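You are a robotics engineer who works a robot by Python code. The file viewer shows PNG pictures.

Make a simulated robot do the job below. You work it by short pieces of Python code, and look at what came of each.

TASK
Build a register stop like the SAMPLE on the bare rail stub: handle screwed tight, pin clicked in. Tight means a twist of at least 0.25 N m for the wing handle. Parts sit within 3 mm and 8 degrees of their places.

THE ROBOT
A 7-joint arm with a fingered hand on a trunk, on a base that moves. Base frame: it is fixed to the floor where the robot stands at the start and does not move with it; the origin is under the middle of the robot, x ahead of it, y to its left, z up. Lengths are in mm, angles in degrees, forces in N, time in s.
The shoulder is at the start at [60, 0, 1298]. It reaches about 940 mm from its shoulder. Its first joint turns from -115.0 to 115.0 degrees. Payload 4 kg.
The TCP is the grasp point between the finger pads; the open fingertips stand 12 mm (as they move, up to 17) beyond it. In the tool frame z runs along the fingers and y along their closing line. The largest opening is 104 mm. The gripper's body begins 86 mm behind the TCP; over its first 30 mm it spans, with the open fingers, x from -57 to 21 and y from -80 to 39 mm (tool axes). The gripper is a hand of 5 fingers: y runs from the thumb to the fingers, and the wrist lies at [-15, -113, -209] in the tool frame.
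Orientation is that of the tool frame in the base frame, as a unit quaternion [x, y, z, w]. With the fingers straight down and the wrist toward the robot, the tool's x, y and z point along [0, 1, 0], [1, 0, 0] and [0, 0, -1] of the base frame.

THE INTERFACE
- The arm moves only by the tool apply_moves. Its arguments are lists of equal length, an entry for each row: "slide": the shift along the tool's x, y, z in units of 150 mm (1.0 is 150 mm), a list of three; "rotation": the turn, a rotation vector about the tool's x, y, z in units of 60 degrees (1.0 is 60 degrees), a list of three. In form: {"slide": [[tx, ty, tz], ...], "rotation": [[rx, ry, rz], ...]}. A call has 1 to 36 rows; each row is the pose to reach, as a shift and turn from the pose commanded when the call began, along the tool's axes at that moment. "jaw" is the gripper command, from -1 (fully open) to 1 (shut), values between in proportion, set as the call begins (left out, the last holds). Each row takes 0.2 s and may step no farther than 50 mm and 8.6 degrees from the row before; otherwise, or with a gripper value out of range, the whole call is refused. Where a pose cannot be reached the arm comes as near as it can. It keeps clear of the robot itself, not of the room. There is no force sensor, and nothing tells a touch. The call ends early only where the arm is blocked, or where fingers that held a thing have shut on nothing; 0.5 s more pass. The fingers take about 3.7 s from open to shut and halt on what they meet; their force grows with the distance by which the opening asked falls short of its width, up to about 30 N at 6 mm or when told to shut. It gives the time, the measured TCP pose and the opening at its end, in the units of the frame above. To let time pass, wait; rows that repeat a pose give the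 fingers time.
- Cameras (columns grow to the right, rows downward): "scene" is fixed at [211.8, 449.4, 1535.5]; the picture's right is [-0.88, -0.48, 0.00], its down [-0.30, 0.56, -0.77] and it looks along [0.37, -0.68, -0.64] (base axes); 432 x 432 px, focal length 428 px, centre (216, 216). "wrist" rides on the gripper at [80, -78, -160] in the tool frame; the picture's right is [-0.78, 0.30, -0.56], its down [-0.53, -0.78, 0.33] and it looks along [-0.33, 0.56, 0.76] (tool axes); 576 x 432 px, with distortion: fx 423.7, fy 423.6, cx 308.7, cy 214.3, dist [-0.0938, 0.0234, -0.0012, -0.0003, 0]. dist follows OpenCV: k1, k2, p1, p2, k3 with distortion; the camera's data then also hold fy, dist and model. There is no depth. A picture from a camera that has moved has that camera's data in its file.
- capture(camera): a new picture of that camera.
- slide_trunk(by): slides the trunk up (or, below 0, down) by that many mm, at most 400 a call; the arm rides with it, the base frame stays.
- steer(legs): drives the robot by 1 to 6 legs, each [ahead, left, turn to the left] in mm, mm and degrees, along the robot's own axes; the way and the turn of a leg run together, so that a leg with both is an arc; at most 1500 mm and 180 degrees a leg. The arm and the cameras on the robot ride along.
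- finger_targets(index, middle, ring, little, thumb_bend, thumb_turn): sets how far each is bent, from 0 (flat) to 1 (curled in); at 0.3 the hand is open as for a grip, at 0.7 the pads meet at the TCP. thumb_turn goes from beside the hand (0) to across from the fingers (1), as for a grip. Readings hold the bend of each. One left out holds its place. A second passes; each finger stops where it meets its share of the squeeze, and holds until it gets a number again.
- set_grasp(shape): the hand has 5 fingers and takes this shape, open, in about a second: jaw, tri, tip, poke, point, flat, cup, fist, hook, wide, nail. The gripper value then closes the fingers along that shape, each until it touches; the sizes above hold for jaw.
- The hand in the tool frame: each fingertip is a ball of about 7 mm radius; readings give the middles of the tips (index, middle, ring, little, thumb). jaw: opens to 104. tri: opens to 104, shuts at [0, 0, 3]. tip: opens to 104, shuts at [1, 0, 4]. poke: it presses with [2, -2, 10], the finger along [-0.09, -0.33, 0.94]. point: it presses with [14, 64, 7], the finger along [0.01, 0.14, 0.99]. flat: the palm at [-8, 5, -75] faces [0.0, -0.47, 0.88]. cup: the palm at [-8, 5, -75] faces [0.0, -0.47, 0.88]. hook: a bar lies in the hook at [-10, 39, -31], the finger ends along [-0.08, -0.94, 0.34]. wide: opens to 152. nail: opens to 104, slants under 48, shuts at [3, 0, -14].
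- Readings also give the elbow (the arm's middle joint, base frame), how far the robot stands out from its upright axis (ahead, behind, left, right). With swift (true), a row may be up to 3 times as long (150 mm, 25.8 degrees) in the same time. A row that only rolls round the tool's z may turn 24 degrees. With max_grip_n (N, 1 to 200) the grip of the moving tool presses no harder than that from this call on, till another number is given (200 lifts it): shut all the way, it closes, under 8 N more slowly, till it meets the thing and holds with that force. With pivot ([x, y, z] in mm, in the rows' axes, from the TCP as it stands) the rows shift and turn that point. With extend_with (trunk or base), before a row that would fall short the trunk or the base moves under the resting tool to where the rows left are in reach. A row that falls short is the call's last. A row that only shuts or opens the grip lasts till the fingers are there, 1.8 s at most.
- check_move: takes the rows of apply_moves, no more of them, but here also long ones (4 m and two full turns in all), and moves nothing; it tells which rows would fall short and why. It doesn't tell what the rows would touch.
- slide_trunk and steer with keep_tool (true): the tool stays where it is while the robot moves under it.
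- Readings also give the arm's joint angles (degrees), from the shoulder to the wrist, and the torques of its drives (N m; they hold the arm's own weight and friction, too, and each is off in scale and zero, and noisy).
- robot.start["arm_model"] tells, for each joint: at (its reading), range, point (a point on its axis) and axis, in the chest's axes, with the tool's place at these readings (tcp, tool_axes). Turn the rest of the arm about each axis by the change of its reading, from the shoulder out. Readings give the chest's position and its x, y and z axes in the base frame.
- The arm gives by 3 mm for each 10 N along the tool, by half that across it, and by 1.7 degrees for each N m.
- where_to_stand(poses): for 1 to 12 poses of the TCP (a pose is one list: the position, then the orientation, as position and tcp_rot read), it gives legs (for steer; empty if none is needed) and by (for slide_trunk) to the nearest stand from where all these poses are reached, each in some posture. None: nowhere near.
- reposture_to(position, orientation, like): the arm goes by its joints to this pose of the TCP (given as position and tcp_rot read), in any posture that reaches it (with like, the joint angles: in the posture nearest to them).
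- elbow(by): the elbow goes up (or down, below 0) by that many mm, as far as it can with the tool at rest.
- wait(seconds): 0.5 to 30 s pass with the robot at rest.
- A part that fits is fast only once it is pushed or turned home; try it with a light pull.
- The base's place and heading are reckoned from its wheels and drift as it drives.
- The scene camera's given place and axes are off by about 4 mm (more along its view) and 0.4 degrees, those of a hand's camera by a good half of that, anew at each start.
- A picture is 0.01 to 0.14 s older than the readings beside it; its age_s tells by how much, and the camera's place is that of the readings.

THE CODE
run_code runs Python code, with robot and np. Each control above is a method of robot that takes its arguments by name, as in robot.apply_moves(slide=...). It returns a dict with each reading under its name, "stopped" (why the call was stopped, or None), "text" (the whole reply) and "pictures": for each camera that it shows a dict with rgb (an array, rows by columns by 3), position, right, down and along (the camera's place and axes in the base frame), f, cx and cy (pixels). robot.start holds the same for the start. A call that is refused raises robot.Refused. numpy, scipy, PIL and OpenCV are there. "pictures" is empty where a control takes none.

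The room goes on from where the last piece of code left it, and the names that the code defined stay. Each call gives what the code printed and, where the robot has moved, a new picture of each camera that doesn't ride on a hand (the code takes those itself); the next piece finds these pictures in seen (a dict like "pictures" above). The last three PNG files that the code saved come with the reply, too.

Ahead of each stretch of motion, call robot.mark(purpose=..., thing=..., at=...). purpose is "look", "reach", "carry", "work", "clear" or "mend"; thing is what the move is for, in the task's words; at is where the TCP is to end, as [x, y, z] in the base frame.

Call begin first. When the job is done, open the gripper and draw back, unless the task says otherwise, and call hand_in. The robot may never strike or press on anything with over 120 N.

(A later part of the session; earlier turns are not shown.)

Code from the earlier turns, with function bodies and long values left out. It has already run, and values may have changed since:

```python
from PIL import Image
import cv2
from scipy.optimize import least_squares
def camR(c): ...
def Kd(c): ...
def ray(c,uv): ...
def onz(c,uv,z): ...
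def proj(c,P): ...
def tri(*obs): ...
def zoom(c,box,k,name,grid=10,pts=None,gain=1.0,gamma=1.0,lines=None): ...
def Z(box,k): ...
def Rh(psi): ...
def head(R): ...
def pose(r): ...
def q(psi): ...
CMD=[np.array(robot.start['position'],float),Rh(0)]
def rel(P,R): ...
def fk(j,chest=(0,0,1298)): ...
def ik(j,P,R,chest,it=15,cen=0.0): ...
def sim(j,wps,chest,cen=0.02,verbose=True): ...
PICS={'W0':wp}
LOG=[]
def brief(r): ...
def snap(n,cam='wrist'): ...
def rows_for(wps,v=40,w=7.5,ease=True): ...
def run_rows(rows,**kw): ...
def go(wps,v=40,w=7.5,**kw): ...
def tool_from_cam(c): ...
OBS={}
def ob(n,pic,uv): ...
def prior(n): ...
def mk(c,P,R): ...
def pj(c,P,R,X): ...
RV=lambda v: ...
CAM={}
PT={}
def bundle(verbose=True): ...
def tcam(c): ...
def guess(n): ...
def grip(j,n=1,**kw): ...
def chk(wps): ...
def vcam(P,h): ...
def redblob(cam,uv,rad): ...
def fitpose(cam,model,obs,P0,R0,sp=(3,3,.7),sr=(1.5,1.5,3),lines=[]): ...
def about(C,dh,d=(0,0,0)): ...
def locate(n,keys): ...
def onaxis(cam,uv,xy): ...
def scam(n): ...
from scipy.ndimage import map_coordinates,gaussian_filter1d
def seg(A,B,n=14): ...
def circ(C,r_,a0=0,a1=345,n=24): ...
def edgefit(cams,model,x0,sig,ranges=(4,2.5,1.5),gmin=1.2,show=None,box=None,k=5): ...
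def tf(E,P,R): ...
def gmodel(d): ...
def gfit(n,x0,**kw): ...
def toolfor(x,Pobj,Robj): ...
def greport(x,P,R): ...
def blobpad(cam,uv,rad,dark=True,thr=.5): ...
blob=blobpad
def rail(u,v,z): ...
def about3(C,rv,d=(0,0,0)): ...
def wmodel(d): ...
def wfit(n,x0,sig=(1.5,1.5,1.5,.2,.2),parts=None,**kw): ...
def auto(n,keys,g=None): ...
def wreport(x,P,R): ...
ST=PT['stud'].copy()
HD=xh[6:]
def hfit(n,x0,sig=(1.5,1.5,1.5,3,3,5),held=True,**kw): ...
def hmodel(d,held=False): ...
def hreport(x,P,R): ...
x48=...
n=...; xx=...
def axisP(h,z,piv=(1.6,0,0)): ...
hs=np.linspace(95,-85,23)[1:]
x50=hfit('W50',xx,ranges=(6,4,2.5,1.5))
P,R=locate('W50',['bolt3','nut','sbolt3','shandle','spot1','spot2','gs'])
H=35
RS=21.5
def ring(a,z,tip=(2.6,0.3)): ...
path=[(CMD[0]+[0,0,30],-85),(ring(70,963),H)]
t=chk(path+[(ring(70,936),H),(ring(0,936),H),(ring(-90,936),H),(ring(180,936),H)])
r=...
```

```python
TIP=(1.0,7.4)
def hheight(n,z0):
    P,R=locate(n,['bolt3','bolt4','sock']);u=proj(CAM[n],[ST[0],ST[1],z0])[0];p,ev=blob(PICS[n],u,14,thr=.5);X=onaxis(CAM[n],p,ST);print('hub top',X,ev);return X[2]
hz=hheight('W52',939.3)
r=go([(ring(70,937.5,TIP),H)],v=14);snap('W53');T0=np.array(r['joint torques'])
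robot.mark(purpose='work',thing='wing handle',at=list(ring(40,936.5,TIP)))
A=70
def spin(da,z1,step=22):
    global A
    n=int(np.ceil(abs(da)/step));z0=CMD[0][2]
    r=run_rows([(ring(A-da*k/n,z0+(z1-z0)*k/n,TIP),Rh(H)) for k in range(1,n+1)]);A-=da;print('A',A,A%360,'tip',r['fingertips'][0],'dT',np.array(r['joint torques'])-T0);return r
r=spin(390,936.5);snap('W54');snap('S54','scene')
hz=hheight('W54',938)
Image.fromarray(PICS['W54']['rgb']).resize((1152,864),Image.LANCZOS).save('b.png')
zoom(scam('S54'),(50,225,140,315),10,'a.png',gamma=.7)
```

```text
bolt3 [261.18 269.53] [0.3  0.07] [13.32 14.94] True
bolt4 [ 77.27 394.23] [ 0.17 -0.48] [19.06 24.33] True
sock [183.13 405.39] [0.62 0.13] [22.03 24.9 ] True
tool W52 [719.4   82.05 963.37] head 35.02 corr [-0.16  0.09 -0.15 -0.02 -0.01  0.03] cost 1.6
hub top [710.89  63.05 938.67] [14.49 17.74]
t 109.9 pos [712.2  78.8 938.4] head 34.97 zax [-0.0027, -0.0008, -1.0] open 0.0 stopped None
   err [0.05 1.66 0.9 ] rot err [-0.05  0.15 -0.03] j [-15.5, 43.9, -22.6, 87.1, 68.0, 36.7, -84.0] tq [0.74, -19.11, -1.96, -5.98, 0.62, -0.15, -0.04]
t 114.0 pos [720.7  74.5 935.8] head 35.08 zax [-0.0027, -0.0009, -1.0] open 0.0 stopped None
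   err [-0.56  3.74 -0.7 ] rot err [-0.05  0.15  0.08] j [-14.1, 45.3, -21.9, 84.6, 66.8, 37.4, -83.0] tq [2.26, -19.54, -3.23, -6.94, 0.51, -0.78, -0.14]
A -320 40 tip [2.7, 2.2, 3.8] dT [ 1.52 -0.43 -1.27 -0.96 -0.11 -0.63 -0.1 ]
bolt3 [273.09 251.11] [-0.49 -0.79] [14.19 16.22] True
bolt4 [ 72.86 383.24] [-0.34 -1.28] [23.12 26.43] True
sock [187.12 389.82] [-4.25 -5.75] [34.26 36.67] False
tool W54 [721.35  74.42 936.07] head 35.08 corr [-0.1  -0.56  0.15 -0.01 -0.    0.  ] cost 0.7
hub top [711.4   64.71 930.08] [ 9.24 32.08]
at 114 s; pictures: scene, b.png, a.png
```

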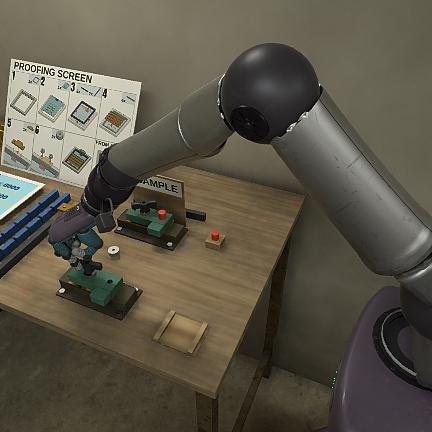

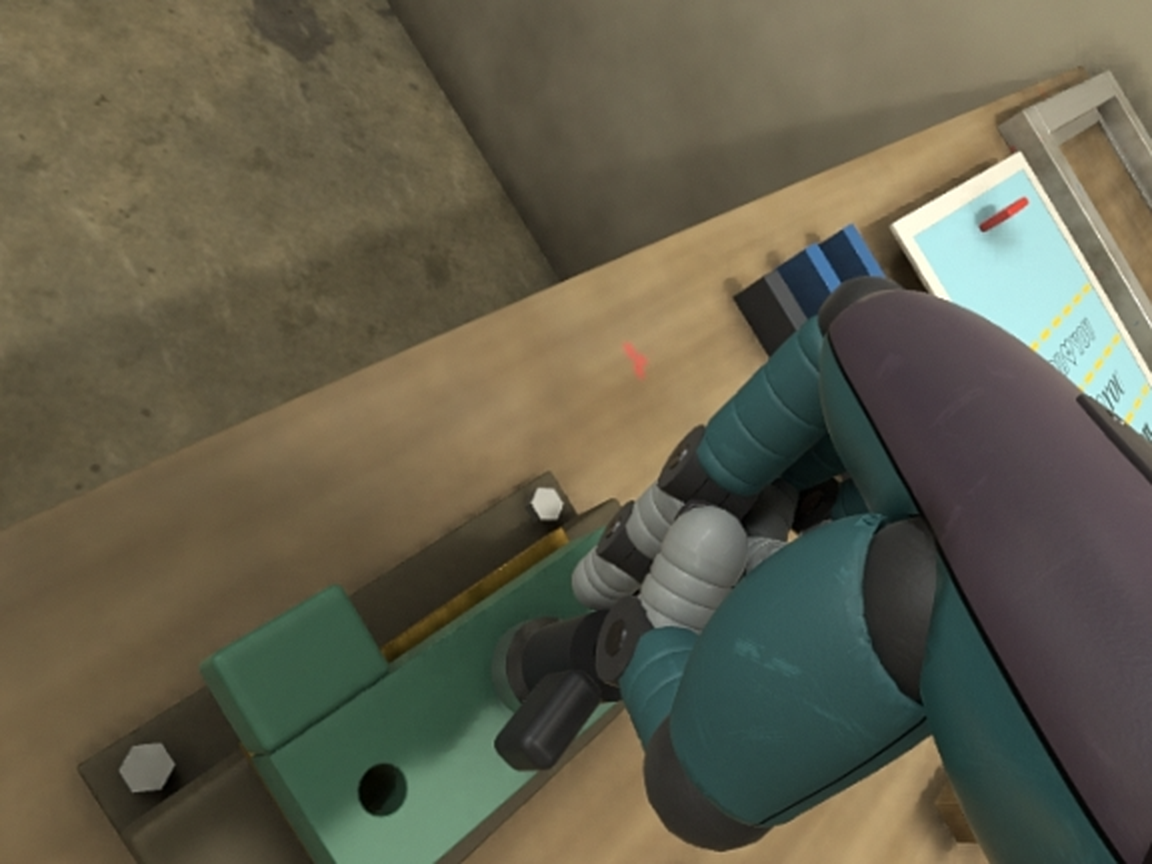

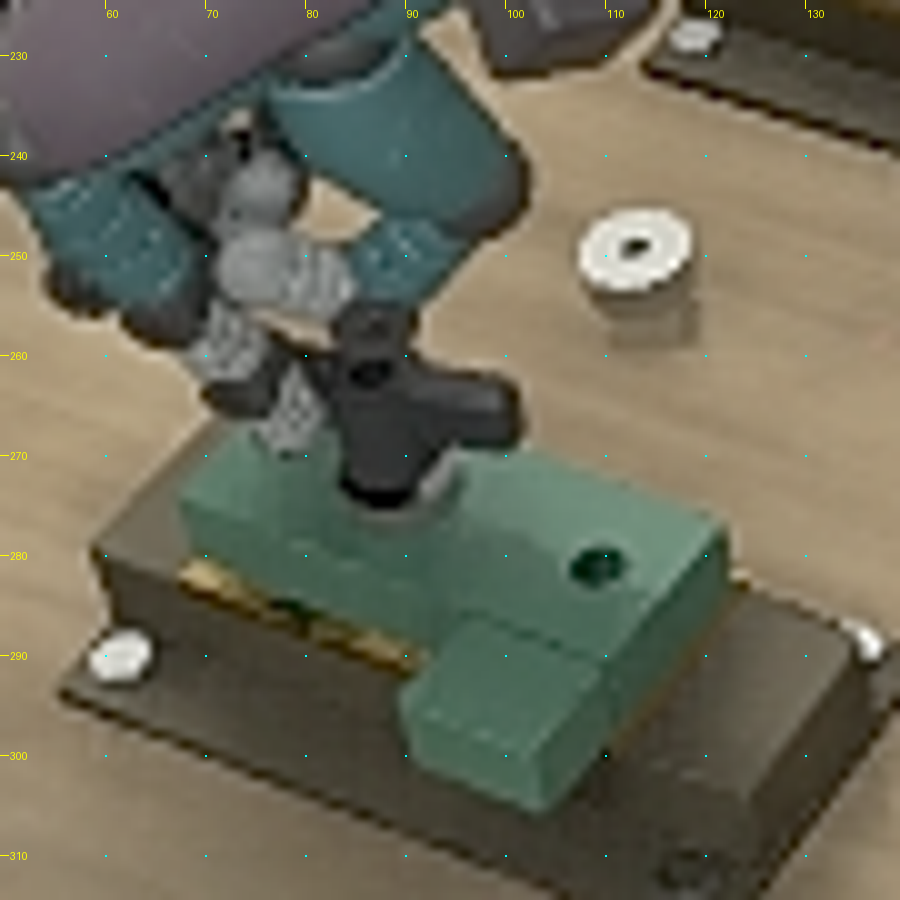

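```python
from scipy.spatial import ConvexHull
_i=np.arange(200)+.5;SPH=np.c_[np.sqrt(1-(1-2*_i/200)**2)*np.cos(np.pi*(1+5**.5)*_i),np.sqrt(1-(1-2*_i/200)**2)*np.sin(np.pi*(1+5**.5)*_i),1-2*_i/200]
def wingpts(sg,rc=2.5,L=29,w=5,zt=2,zb=-14):
    return np.vstack([np.array([sg*x,y,z])+rc*SPH for x in (8+rc,L-rc) for y in (-w+rc,w-rc) for z in (zt-rc,zb+rc)])
def sil(cam,X,Rw,C):
    u=proj(cam,X@Rw.T+C);h=ConvexHull(u).vertices;Pp=[];Tt=[];acc=0
    for i,j in zip(h,np.roll(h,-1)):
        l=np.linalg.norm(u[j]-u[i])
        while acc<l:Pp.append(X[i]+(X[j]-X[i])*acc/l);Tt.append((X[j]-X[i])/np.linalg.norm(X[j]-X[i]));acc+=2.5
        acc-=l
    return np.array(Pp),np.array(Tt)
def handmask(u): return (u[:,0]>296)&(u[:,1]>255)|(u[:,0]>283)&(u[:,1]>272)&(u[:,1]<308)
def wingfit(n,z0,a0,mask=handmask,show=None,search=25):
    cam=CAM[n];im=cv2.GaussianBlur(cam['rgb'].astype(np.float32),(0,0),1.0)
    def build(z,a):
        Rw=RV([0,0,a]);C=np.array([ST[0],ST[1],z]);E=[]
        for sg in (1,-1):
            Pp,Tt=sil(cam,wingpts(sg),Rw,C);m=(abs(Pp[:,0])>17)&~mask(proj(cam,Pp@Rw.T+C))
            if m.sum()>3:E.append((Pp[m],Tt[m]))
        return E
    best=None
    for a in np.arange(a0-search,a0+search+.1,2.5):
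        E=build(z0,a)
        if not E:continue
        for z in z0+np.arange(-2,2.1,1):
            W_=tf(E,np.array([ST[0],ST[1],z]),RV([0,0,a]));X=np.vstack([e[0] for e in W_]);T=np.vstack([e[1] for e in W_]);u=proj(cam,X);t=proj(cam,X+.1*T)-u;t/=np.linalg.norm(t,axis=1)[:,None];nn=np.c_[-t[:,1],t[:,0]]
            sm=lambda Q:np.stack([map_coordinates(im[...,ch],[Q[:,1],Q[:,0]],order=1,mode='nearest') for ch in range(3)],-1)
            sc=np.sqrt(np.linalg.norm(sm(u+1.5*nn)-sm(u-1.5*nn),axis=1)).mean()
            if best is None or sc>best[0]:best=(sc,z,a)
    E=build(*best[1:])
    return edgefit(cam,lambda x:tf(E,np.array([ST[0],ST[1],x[0]]),RV([0,0,x[1]])),best[1:],[3,10],ranges=(2.5,1.5),gmin=.8,show=show,box=(200,260,350,410),k=6)
OBS['sock'].pop('W54',None)
wingfit('W52',938.7,2,show='a.png');wingfit('W54',937,18,show='b.png')
```

```text
x [939.74   0.6 ] sd [0.2  0.15]
  used 31 / 31 med|e| 0.30 [-0.2]
x [938.46  14.23] sd [0.16 0.16]
  used 32 / 35 med|e| 0.18 [-0.1]
at 114 s; pictures: a.png, b.png
```

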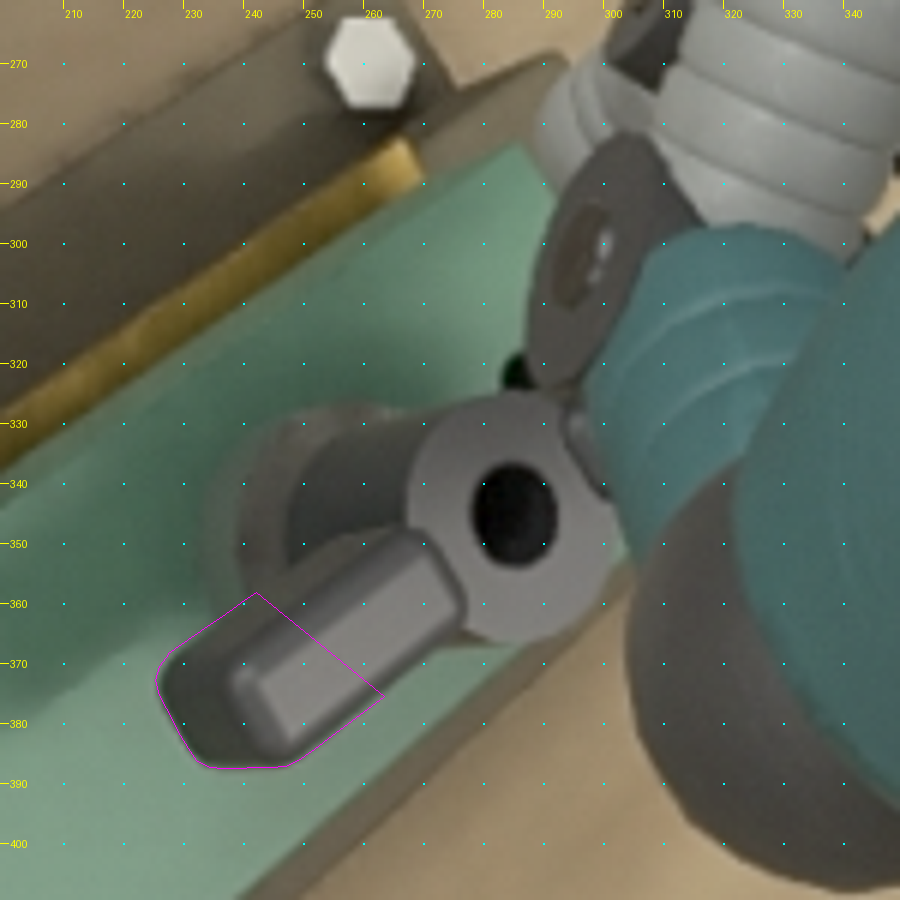

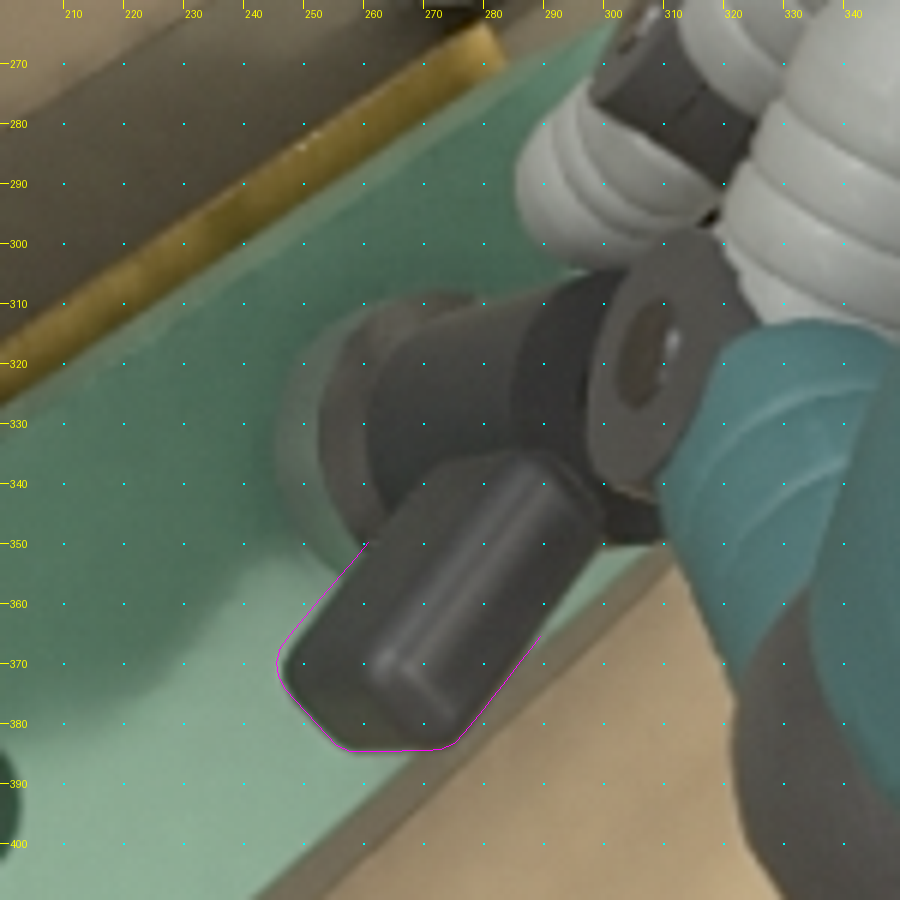

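```python
TIP=(2.3,1.5)
def gapfit(n,z0,show=None):
    m=lambda x:[circ((ST[0],ST[1],x[0]),9.95,100,150,10),circ((ST[0],ST[1],x[1]-22),9.95,95,160,12),circ((ST[0],ST[1],x[2]),12,110,175,12)]
    x=edgefit(CAM[n],m,[z0,z0,912.5],[3,3,3],ranges=(2.5,1.5),gmin=.5,show=show,box=(220,280,330,390),k=8);print('gap',x[1]-22-x[2]);return x
gapfit('W52',939);gapfit('W54',938)
r=spin(360,935.5);snap('W55')
locate('W55',['bolt3','bolt4']);wingfit('W55',937,8,show='b.png');gapfit('W55',936.7,show='a.png')
```

```text
x [938.54 938.6  911.19] sd [0.16 0.17 0.17]
  used 34 / 34 med|e| 0.11 [-0.1, -0.0, 0.0]
gap 5.40365944543737
x [937.25 937.08 910.96] sd [0.13 0.14 0.16]
  used 34 / 34 med|e| 0.11 [-0.0, -0.0, -0.1]
gap 4.12866696729759
t 118.0 pos [726.6  75.7 936. ] head 34.97 zax [-0.0036, -0.0026, -1.0] open 0.0 stopped None
   err [-0.24  2.63  0.5 ] rot err [-0.15  0.21 -0.03] j [-14.7, 46.2, -22.8, 83.4, 67.2, 37.9, -82.4] tq [1.75, -20.52, -3.07, -6.64, 0.57, -0.64, -0.11]
A -680 40 tip [2.0, 2.8, 3.9] dT [ 1.01 -1.41 -1.11 -0.66 -0.05 -0.49 -0.07]
bolt3 [268.88 256.67] [1.21 0.35] [14.31 16.36] True
bolt4 [ 63.34 393.64] [1.41 0.59] [23.38 27.1 ] True
tool W55 [726.79  76.39 935.5 ] head 35.01 corr [-0.37  0.51 -0.32  0.01  0.01 -0.  ] cost 1.1
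x [937.48  15.  ] sd [0.17 0.16]
  used 34 / 37 med|e| 0.23 [-0.2]
x [936.32 936.3  911.36] sd [0.15 0.15 0.17]
  used 34 / 34 med|e| 0.22 [-0.1, 0.0, -0.0]
gap 2.934797649353527
at 118 s; pictures: scene, b.png, a.png
```

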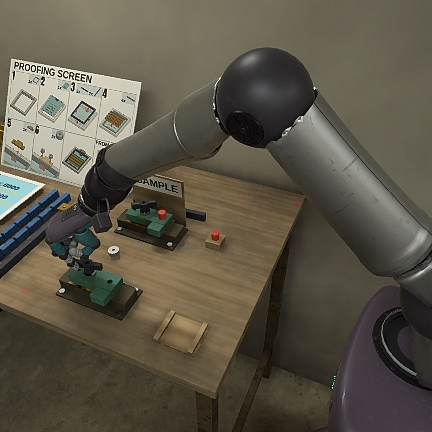

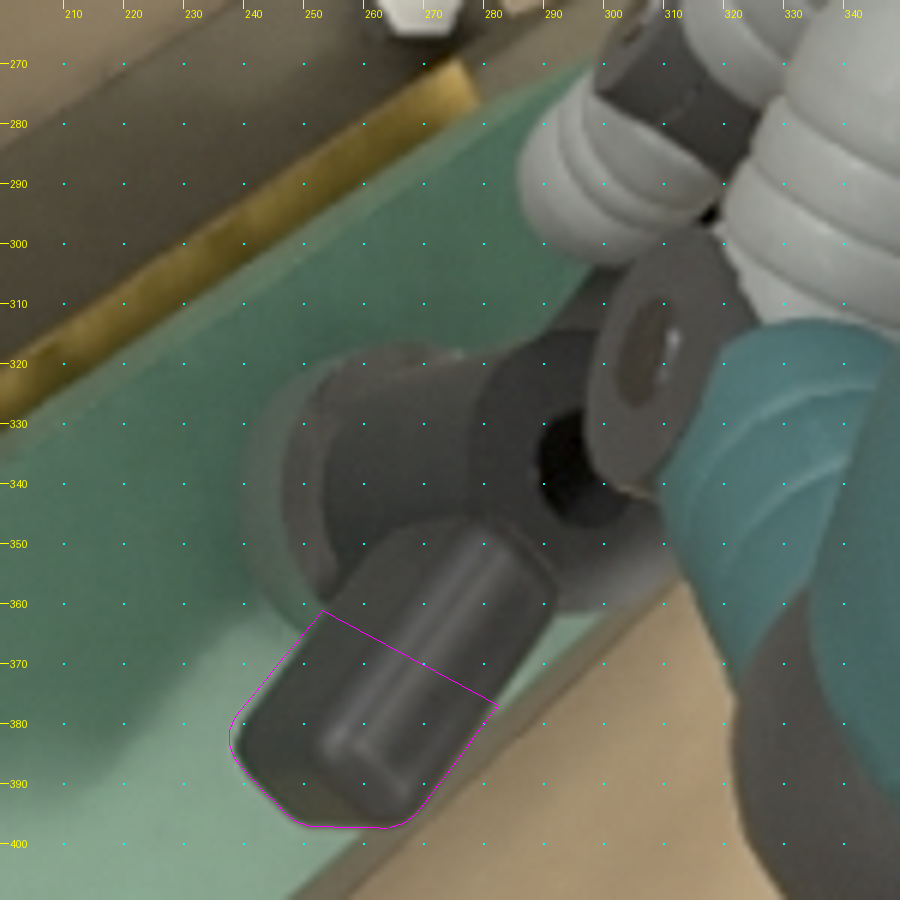

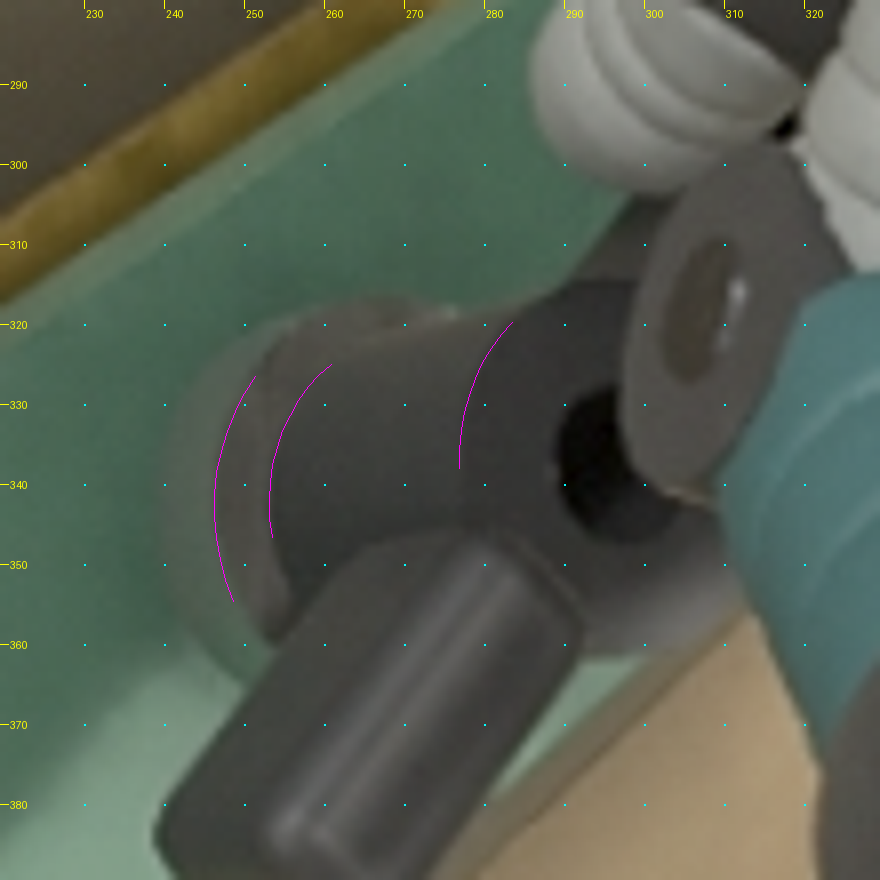

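```python
def wrench(r,T0,tip=None,torque=False):
    p,R_,pts,axs=fk(r['joint angles'],np.zeros(3));c_=p+R_@np.array(tip if tip is not None else r['fingertips'][0])
    J=np.cross(axs,(c_-pts)/1000)
    if torque:J=np.c_[J,axs[:,2]]
    w=1/np.array([.3,.4,.3,.3,.08,.08,.03]);return np.linalg.lstsq(J*w[:,None],(np.array(r['joint torques'])-T0)*w,rcond=None)[0]
T0=np.array([0.45,-20.0,-2.05,-6.2,0.56,-0.1,-0.01])
def twist(r):
    F=wrench(r,T0);P,R=pose(r);c_=P+R@np.array(r['fingertips'][0])-ST;M=-(c_[0]*F[1]-c_[1]*F[0])/1000
    print('   F',F,'tip r %.1f ang %.0f'%(np.hypot(*c_[:2]),np.degrees(np.arctan2(c_[1],c_[0]))),'twist %.3f'%M);return M
twist(r)
r=spin(360,934.3);snap('W56');twist(r)
locate('W56',['bolt3','bolt4']);wingfit('W56',936,14);gapfit('W56',935,show='a.png')
```

```text
F [ 1.49 -1.76  0.46] tip r 23.4 ang 44 twist 0.054
t 122.1 pos [726.8  76.6 934.3] head 35.08 zax [-0.0045, 0.0001, -1.0] open 0.0 stopped None
   err [-0.04  3.53  0.  ] rot err [0.   0.26 0.08] j [-14.2, 46.2, -22.0, 83.4, 66.7, 37.6, -82.3] tq [3.06, -19.63, -4.51, -6.78, 0.13, -0.81, -0.13]
A -1040 40 tip [3.8, -6.4, 0.1] dT [ 2.61  0.37 -2.46 -0.58 -0.43 -0.71 -0.12]
   F [ 0.56 -3.98  0.53] tip r 15.8 ang 57 twist 0.042
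bolt3 [270.35 257.32] [1.01 0.36] [14.44 16.61] True
bolt4 [ 64.62 394.88] [1.75 0.37] [23.68 27.34] True
tool W56 [726.7   77.13 934.37] head 35.06 corr [-0.52  0.49 -0.05  0.01  0.01 -0.01] cost 1.0
x [936.26  13.98] sd [0.17 0.16]
  used 33 / 37 med|e| 0.24 [-0.2]
x [935.1  934.85 911.31] sd [0.15 0.15 0.16]
  used 34 / 34 med|e| 0.20 [-0.1, 0.0, -0.0]
gap 1.5355837962313217
at 122 s; pictures: scene, a.png
```

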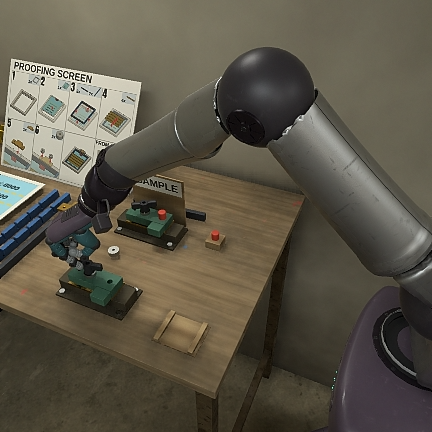

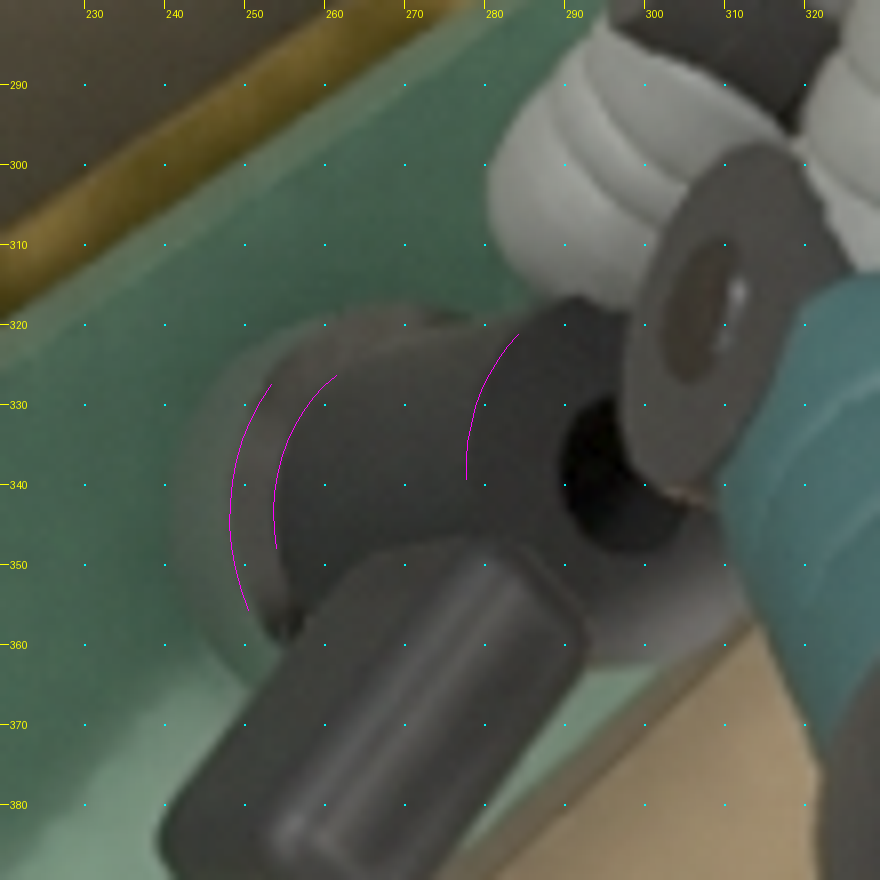

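```python
def scenewing(n,z0,a0,search=45):
    cam=scam(n);g_=cam['rgb'].astype(float);dark=np.exp(-((g_[...,1]-g_[...,0])/6)**2)*np.exp(-((g_[...,2]-g_[...,0]-1)/7)**2)*(g_.mean(2)<75);best=[]
    X=np.array([[sg*x,0,z] for sg in (1,-1) for x in (16,19,22,25,27) for z in (0,-4,-8,-12)])
    for a in np.arange(a0-search,a0+search,2):
        u=proj(cam,X@RV([0,0,a]).T+[ST[0],ST[1],z0]);best.append((map_coordinates(dark,[u[:,1],u[:,0]],order=1).mean(),a))
    return max(best)
TIP=(2.6,-0.5)
for i,da in enumerate((120,60,45,45)):
    r=spin(da,933.5);n='W57_%d'%i;snap(n);snap('S57','scene');M=twist(r);print('   scene wing',scenewing('S57',934.7,A-20))
    if M>0.1 or np.linalg.norm(wrench(r,T0))>7:break
Image.fromarray(PICS[n]['rgb']).resize((1152,864),Image.LANCZOS).save('b.png')
zoom(scam('S57'),(50,225,140,315),10,'a.png',gamma=.7)
```

```text
t 124.1 pos [717.   41.7 933.7] head 34.97 zax [-0.0018, -0.0035, -1.0] open 0.0 stopped None
   err [1.08 2.72 0.2 ] rot err [-0.2   0.11 -0.03] j [-10.9, 45.3, -22.4, 85.5, 68.4, 39.3, -87.4] tq [0.42, -19.25, -2.44, -5.18, 0.19, 0.28, 0.01]
A -1160 280 tip [2.9, -1.9, 1.7] dT [-0.03  0.75 -0.39  1.02 -0.37  0.38  0.02]
   F [-2.98 -0.48 -0.01] tip r 20.0 ang -81 twist 0.061
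   scene wing (np.float64(0.7817250719388614), np.int64(-1181))
t 125.5 pos [697.1  45.7 931.6] head 34.97 zax [-0.0027, -0.0008, -1.0] open 0.0 stopped None
   err [ 1.39 -0.64 -1.9 ] rot err [-0.05  0.15 -0.03] j [-11.3, 42.6, -21.3, 90.2, 69.5, 37.3, -89.8] tq [-0.68, -18.94, -0.58, -4.97, 0.59, 0.48, 0.02]
A -1220 220 tip [3.5, -3.0, 1.5] dT [-1.13  1.06  1.47  1.23  0.03  0.58  0.03]
   F [-1.25  2.12 -1.87] tip r 24.2 ang -139 twist 0.058
   scene wing (np.float64(0.8052773785794443), np.int64(-1251))
t 126.7 pos [690.1  60.7 934.5] head 34.97 zax [-0.0036, -0.0026, -1.0] open 0.0 stopped None
   err [-0.67 -1.33  1.  ] rot err [-0.15  0.21 -0.03] j [-12.9, 41.5, -20.8, 91.8, 69.5, 35.6, -89.0] tq [-2.27, -18.11, 0.55, -5.97, 0.84, 0.63, 0.13]
A -1265 175 tip [3.4, -1.6, 1.8] dT [-2.72  1.89  2.6   0.23  0.28  0.73  0.14]
   F [ 0.97  4.82 -3.64] tip r 24.0 ang -179 twist 0.115
   scene wing (np.float64(0.7213090745055382), np.int64(-1304))
at 127 s; pictures: scene, b.png, a.png
```

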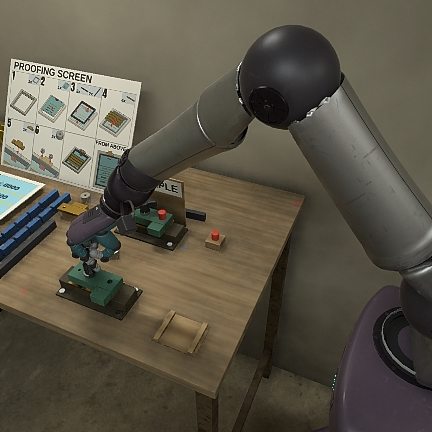

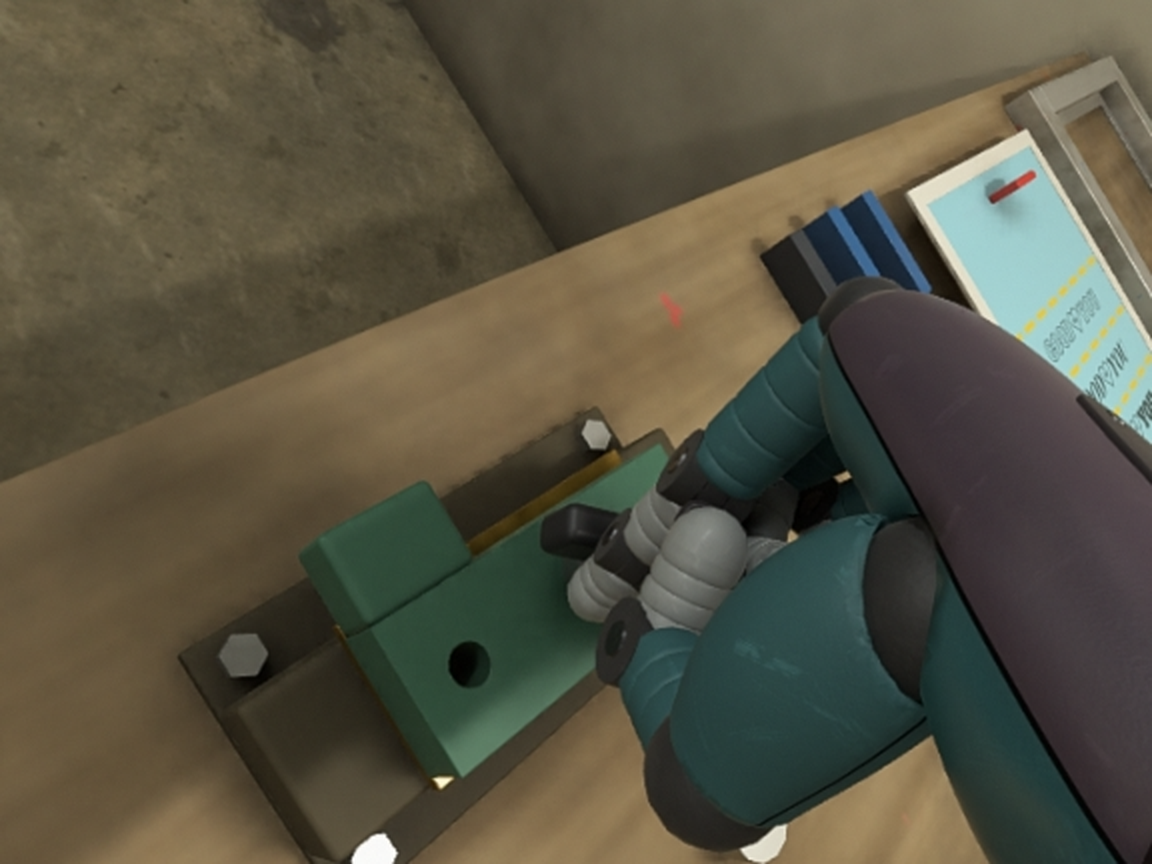

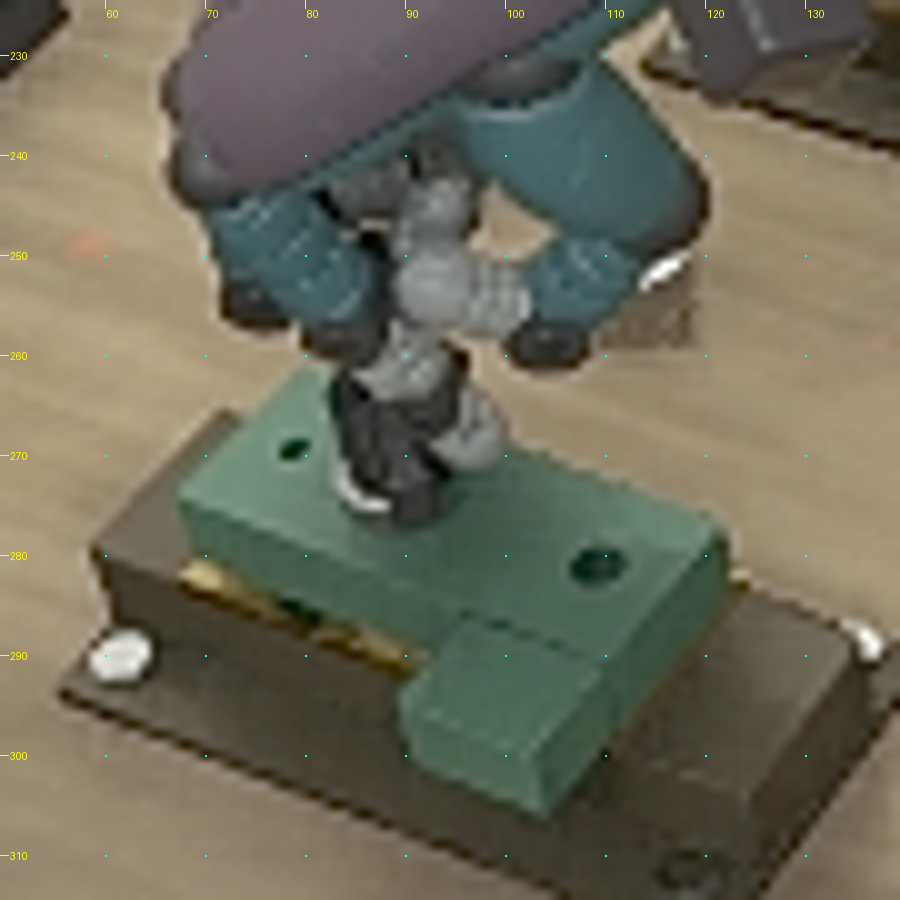

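```python
robot.mark(purpose='reach',thing='wing handle',at=list(axisP(43,930)))
r=go([(ring(A+12,937,TIP),H),(ring(A+12,955,TIP),H+2),(axisP(43,962,(0.8,0,0)),43)],v=14)
r=robot.set_grasp(shape='tri');brief(r);snap('W58')
hz=hheight('W58',934.5);xw=wingfit('W58',935.5,133,mask=lambda u:u[:,0]>330,show='a.png');gapfit('W58',934.3)
Image.fromarray(PICS['W58']['rgb']).resize((1152,864),Image.LANCZOS).save('b.png')
```

```text
t 128.4 pos [711.3  62.4 961.1] head 43.08 zax [-0.0061, -0.0039, -1.0] open 0.0 stopped None
   err [ 0.27  1.42 -0.9 ] rot err [-0.22  0.35  0.08] j [-11.4, 42.9, -21.5, 83.5, 62.8, 45.0, -87.2] tq [0.58, -19.27, -1.98, -6.81, 0.63, 0.06, 0.04]
t 129.3 pos [711.3  62.4 961.1] head 42.97 zax [-0.0034, -0.0029, -1.0] open 94.7 stopped None
   err [ 0.27  1.42 -0.9 ] rot err [-0.16  0.2  -0.03] j [-11.3, 42.9, -21.5, 83.5, 62.9, 44.9, -87.2] tq [0.44, -20.11, -1.99, -6.49, 0.66, 0.02, -0.01]
bolt3 [268.71 247.67] [0.51 0.16] [12.54 14.17] True
bolt4 [ 75.84 331.49] [ 1.23 -0.01] [20.24 22.29] True
sock [174.25 349.05] [ 0.76 -0.33] [22.09 23.56] True
tool W58 [711.22  62.69 961.69] head 42.98 corr [-0.49  0.09  0.21  0.02  0.02  0.01] cost 1.2
hub top [710.8   63.04 934.13] [14.24 16.17]
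x [934.02 141.95] sd [0.12 0.13]
  used 52 / 55 med|e| 0.52 [-0.4, -0.6]
x [937.03 933.78 911.67] sd [0.23 0.34 0.21]
  used 28 / 34 med|e| 0.39 [-0.1, 0.0, 0.0]
gap 0.11366950868296044
at 129 s; pictures: scene, a.png, b.png
```

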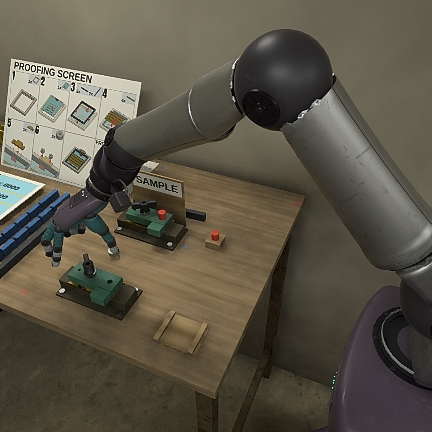

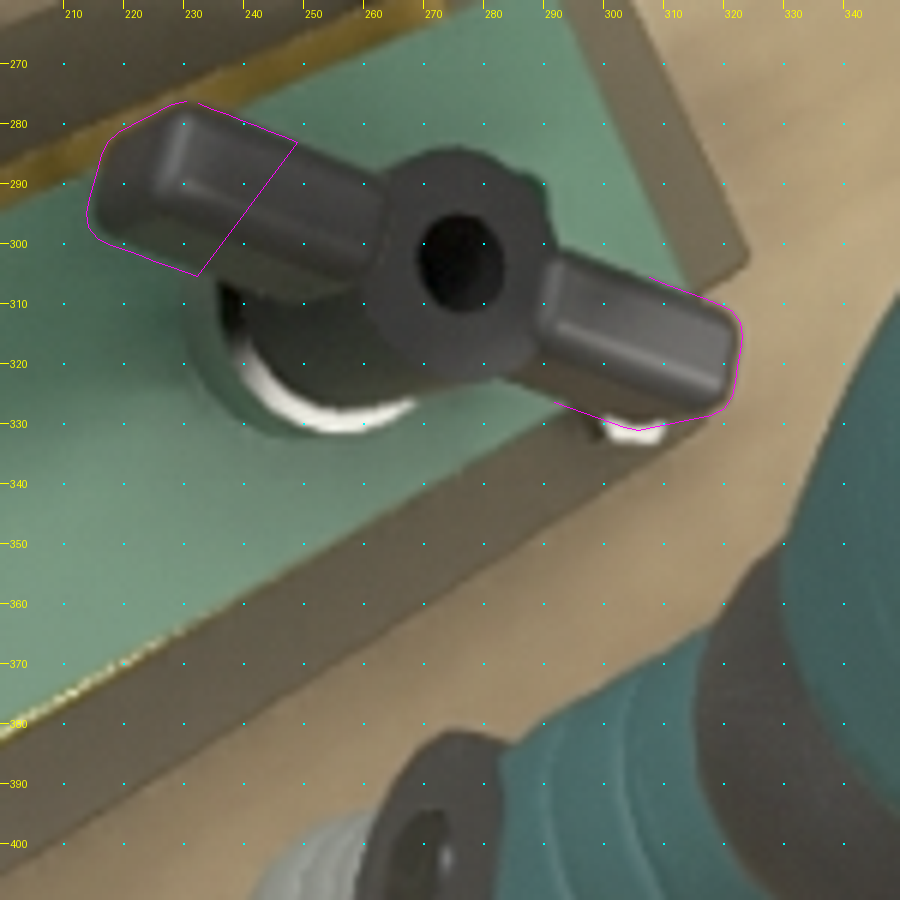

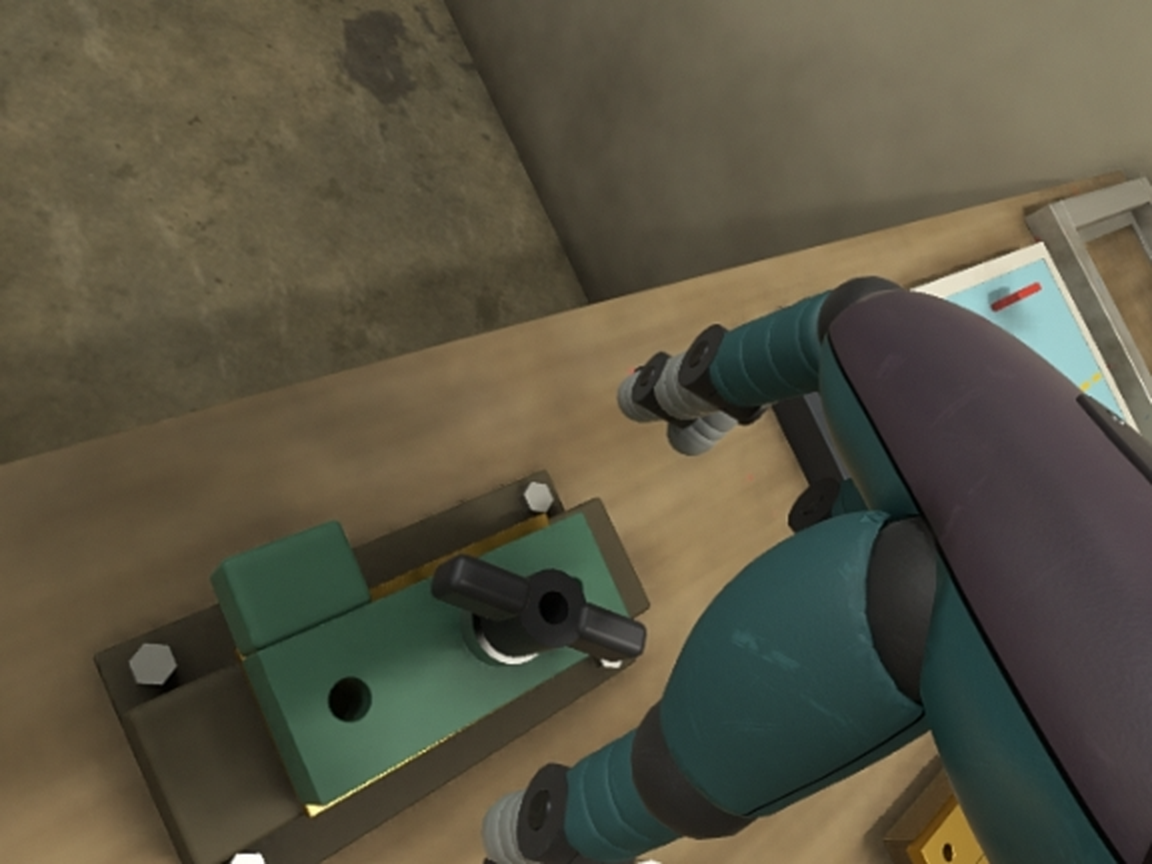

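```python
free=[l for l in LOG if l['time']<13.5 or 29.9<l['time']<38 or 52.8<l['time']<58.5 or 64.9<l['time']<69 or 72.5<l['time']<78.5 or 82<l['time']<88.5 or 103<l['time']<110 or l['time']>128]
def feats(l):
    p,R_,pts,axs=fk(l['joint angles'],np.zeros(3));z=np.array([0,0,1.]);S,E,Wp=pts[1],pts[3],pts[5];F=np.zeros((7,4))
    for i in range(7):
        if i<3:F[i,0]=axs[i]@np.cross(E-S,z)/1000
        if i<5:F[i,1]=axs[i]@np.cross(Wp-E,z)/1000
        F[i,2]=axs[i]@np.cross(R_[:,0],z);F[i,3]=axs[i]@np.cross(R_[:,1],z)
    return F
FF=np.array([feats(l) for l in free]);TT=np.array([l['joint torques'] for l in free]);sg=np.array([.3,.35,.25,.25,.08,.08,.03])
so=least_squares(lambda x:np.r_[(((FF@x[:4])*x[4:11]+x[11:]-TT)/sg).ravel(),(x[4:11]-1)/.05],np.r_[30,15,0,.5,np.ones(7),np.zeros(7)],loss='soft_l1')
GM=so.x;SG=((FF@GM[:4])*GM[4:11]+GM[11:]-TT).std(0);print(len(free),GM,np.round(SG,3).tolist())
def load(r,pt_=(0.8,0,3.5),mxy=0.05):
    p,R_,pts,axs=fk(r['joint angles'],np.zeros(3));c_=p+R_@np.array(pt_)
    dT=(np.array(r['joint torques'])-GM[11:])/GM[4:11]-feats(r)@GM[:4]
    J=np.c_[np.cross(axs,(c_-pts)/1000),axs]/SG[:,None];J=np.r_[J,np.diag([0,0,0,1/mxy,1/mxy,0])]
    x=np.linalg.lstsq(J,np.r_[dT/SG,np.zeros(6)],rcond=None)[0];sd=np.sqrt(np.diag(np.linalg.inv(J.T@J)))
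    print('   force',x[:3],'Mxy',x[3:5],'twist cw %.3f +- %.3f'%(-x[5],sd[5]));return x
PIV=(0.8,0,0)
r=go([(axisP(50,929.3,PIV),50)],v=4,jaw=0.38);load(r);snap('W59')
x59=hfit('W59',[0.8,0,-4.8,0,0,-2],(1.5,1.5,1.5,.2,.2,3),held=False)
if np.hypot(x59[0]-.8,x59[1])<2:
    r=grip(1,max_grip_n=200);load(r);snap('W60');x60=hfit('W60',x59,(1.5,1.5,1,.3,.3,5),show='a.png',box=(230,220,380,350),k=7)
```

```text
35 [54.77 23.02  0.01  0.89  1.    1.02  1.02  0.95  1.03  0.94  1.    0.39  0.65 -0.25  0.16 -0.01  0.02  0.  ] [0.328, 0.397, 0.202, 0.199, 0.069, 0.066, 0.031]
t 133.7 pos [711.2  62.6 928.9] head 49.87 zax [-0.0007, -0.0019, -1.0] open 31.3 stopped None
   err [ 0.1   1.66 -0.4 ] rot err [-0.11  0.04 -0.13] j [-8.6, 47.0, -19.0, 81.8, 64.9, 47.3, -96.2] tq [0.73, -20.14, -1.51, -6.42, 0.7, 0.13, -0.03]
   force [ 0.44  0.19 -0.31] Mxy [0.02 0.01] twist cw -0.052 +- 0.045
x [ 0.5  -0.11 -4.69 -0.11  0.16 -1.9 ] sd [0.17 0.17 0.35 0.15 0.17 0.16]
  used 94 / 99 med|e| 0.19 [0.2, 0.2, -0.4, -0.0, 0.8, 0.2, 0.1, 0.1, -0.1, -0.2]
t 136.1 pos [710.9  62.4 928.8] head 49.76 zax [0.0019, -0.0007, -1.0] open 10.6 stopped None
   err [-0.2   1.46 -0.5 ] rot err [-0.04 -0.11 -0.24] j [-8.6, 46.9, -19.0, 82.0, 65.0, 47.2, -96.3] tq [-0.16, -21.62, -1.36, -6.64, 0.86, 0.43, 0.02]
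[[9.8, 10.8, 3.8], [-9.2, 11.5, 4.2], [-24.7, -6.1, -63.9], [-37.2, -5.5, -70.2], [1.2, -14.1, 2.1]]
   force [-0.73  0.72  2.11] Mxy [ 0. -0.] twist cw -0.057 +- 0.045
x [ 0.52  0.02 -5.08 -0.14  0.4  -1.97] sd [0.18 0.19 0.36 0.24 0.26 0.22]
  used 71 / 72 med|e| 0.20 [0.2, 0.1, -0.3, -0.2, 1.0, 0.1, 0.2, 0.0]
at 136 s; pictures: scene, a.png
```

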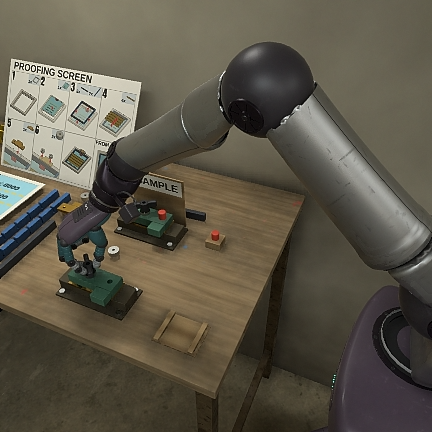

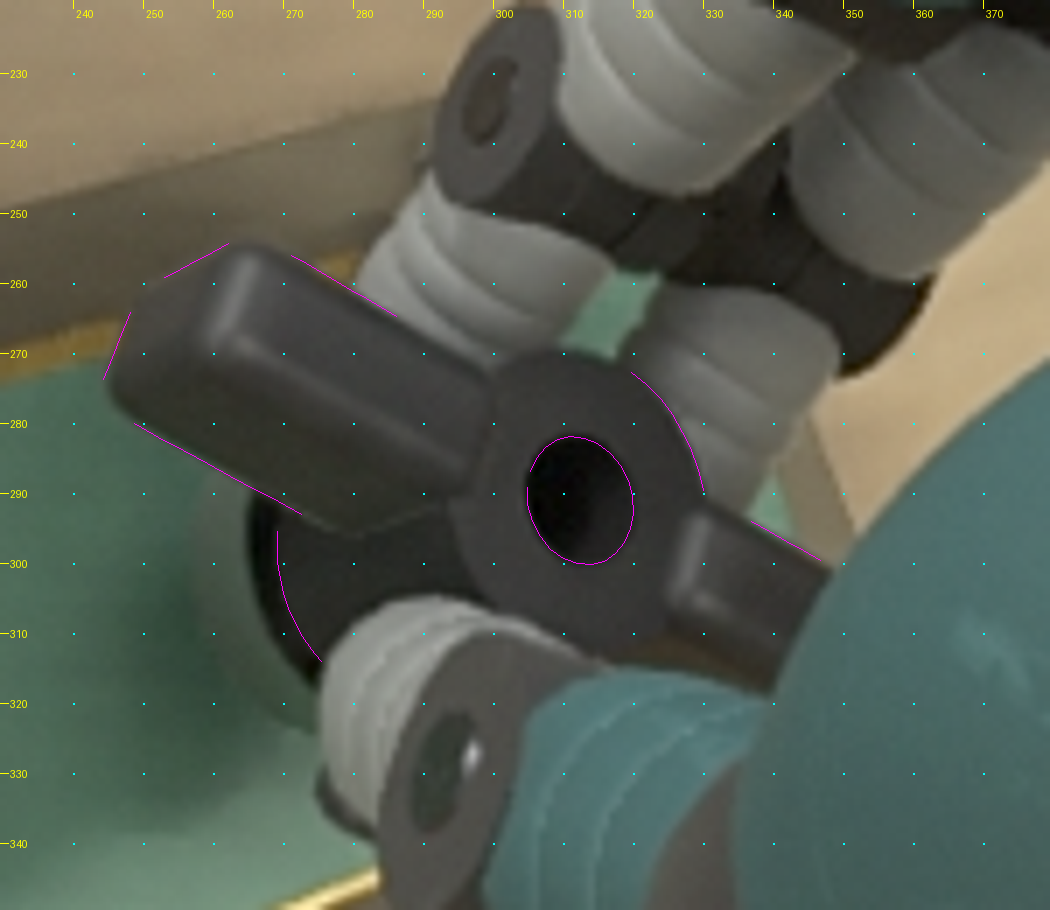

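```python
robot.mark(purpose='work',thing='wing handle',at=list(axisP(20,929.2,PIV)))
def hsearch(n,x0,lo,hi):
    cam=tcam(PICS[n]);im=cv2.GaussianBlur(cam['rgb'].astype(np.float32),(0,0),1.0);best=[]
    for a in np.arange(lo,hi,1.5):
        E=tf(hmodel(HD,True)[1:5],x0[:3],RV([0,0,a]));X=np.vstack([e[0] for e in E]);T=np.vstack([e[1] for e in E]);u=proj(cam,X);t=proj(cam,X+.1*T)-u;t/=np.linalg.norm(t,axis=1)[:,None];nn=np.c_[-t[:,1],t[:,0]]
        sm=lambda Q:np.stack([map_coordinates(im[...,ch],[Q[:,1],Q[:,0]],order=1) for ch in range(3)],-1)
        best.append((np.sqrt(np.linalg.norm(sm(u+1.5*nn)-sm(u-1.5*nn),axis=1)).mean(),a))
    return max(best)[1]
def tighten(h,n,x0):
    r=go([(axisP(h,929.2,PIV),h)],w=6);L=load(r);print(r['fingertips']);snap(n)
    x=x0.copy();x[5]=hsearch(n,x0,x0[5]-35,x0[5]+8);x=hfit(n,x,(1.5,1.5,1,.3,.3,5),show='a.png',box=(230,220,380,350),k=7)
    print('wing angle',head(pose(r)[1])+90-x[5]);return r,x
r,x61=tighten(20,'W61',x60)
```

```text
t 138.0 pos [710.3  64.2 929.9] head 20.04 zax [-0.0016, 0.0011, -1.0] open 9.6 stopped None
   err [-0.46  3.2   0.7 ] rot err [0.07 0.09 0.04] j [-18.7, 43.0, -24.9, 91.6, 71.2, 26.9, -74.6] tq [1.99, -20.22, -4.91, -6.03, 0.19, -0.94, 0.0]
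   force [-0.72 -3.56  2.23] Mxy [-0.03 -0.01] twist cw 0.161 +- 0.047
[[6.0, 10.0, 3.2], [-8.9, 12.1, 4.3], [-24.8, -3.8, -64.8], [-37.4, -5.0, -70.0], [-3.0, -13.7, 2.3]]
x [ -1.4   -0.49  -5.3    0.22   0.32 -18.95] sd [0.18 0.19 0.36 0.22 0.26 0.16]
  used 70 / 72 med|e| 0.20 [0.2, -0.2, 0.2, -0.4, -0.0, -0.1, 0.1, -0.2]
wing angle 128.99448664616293
at 138 s; pictures: scene, a.png
```

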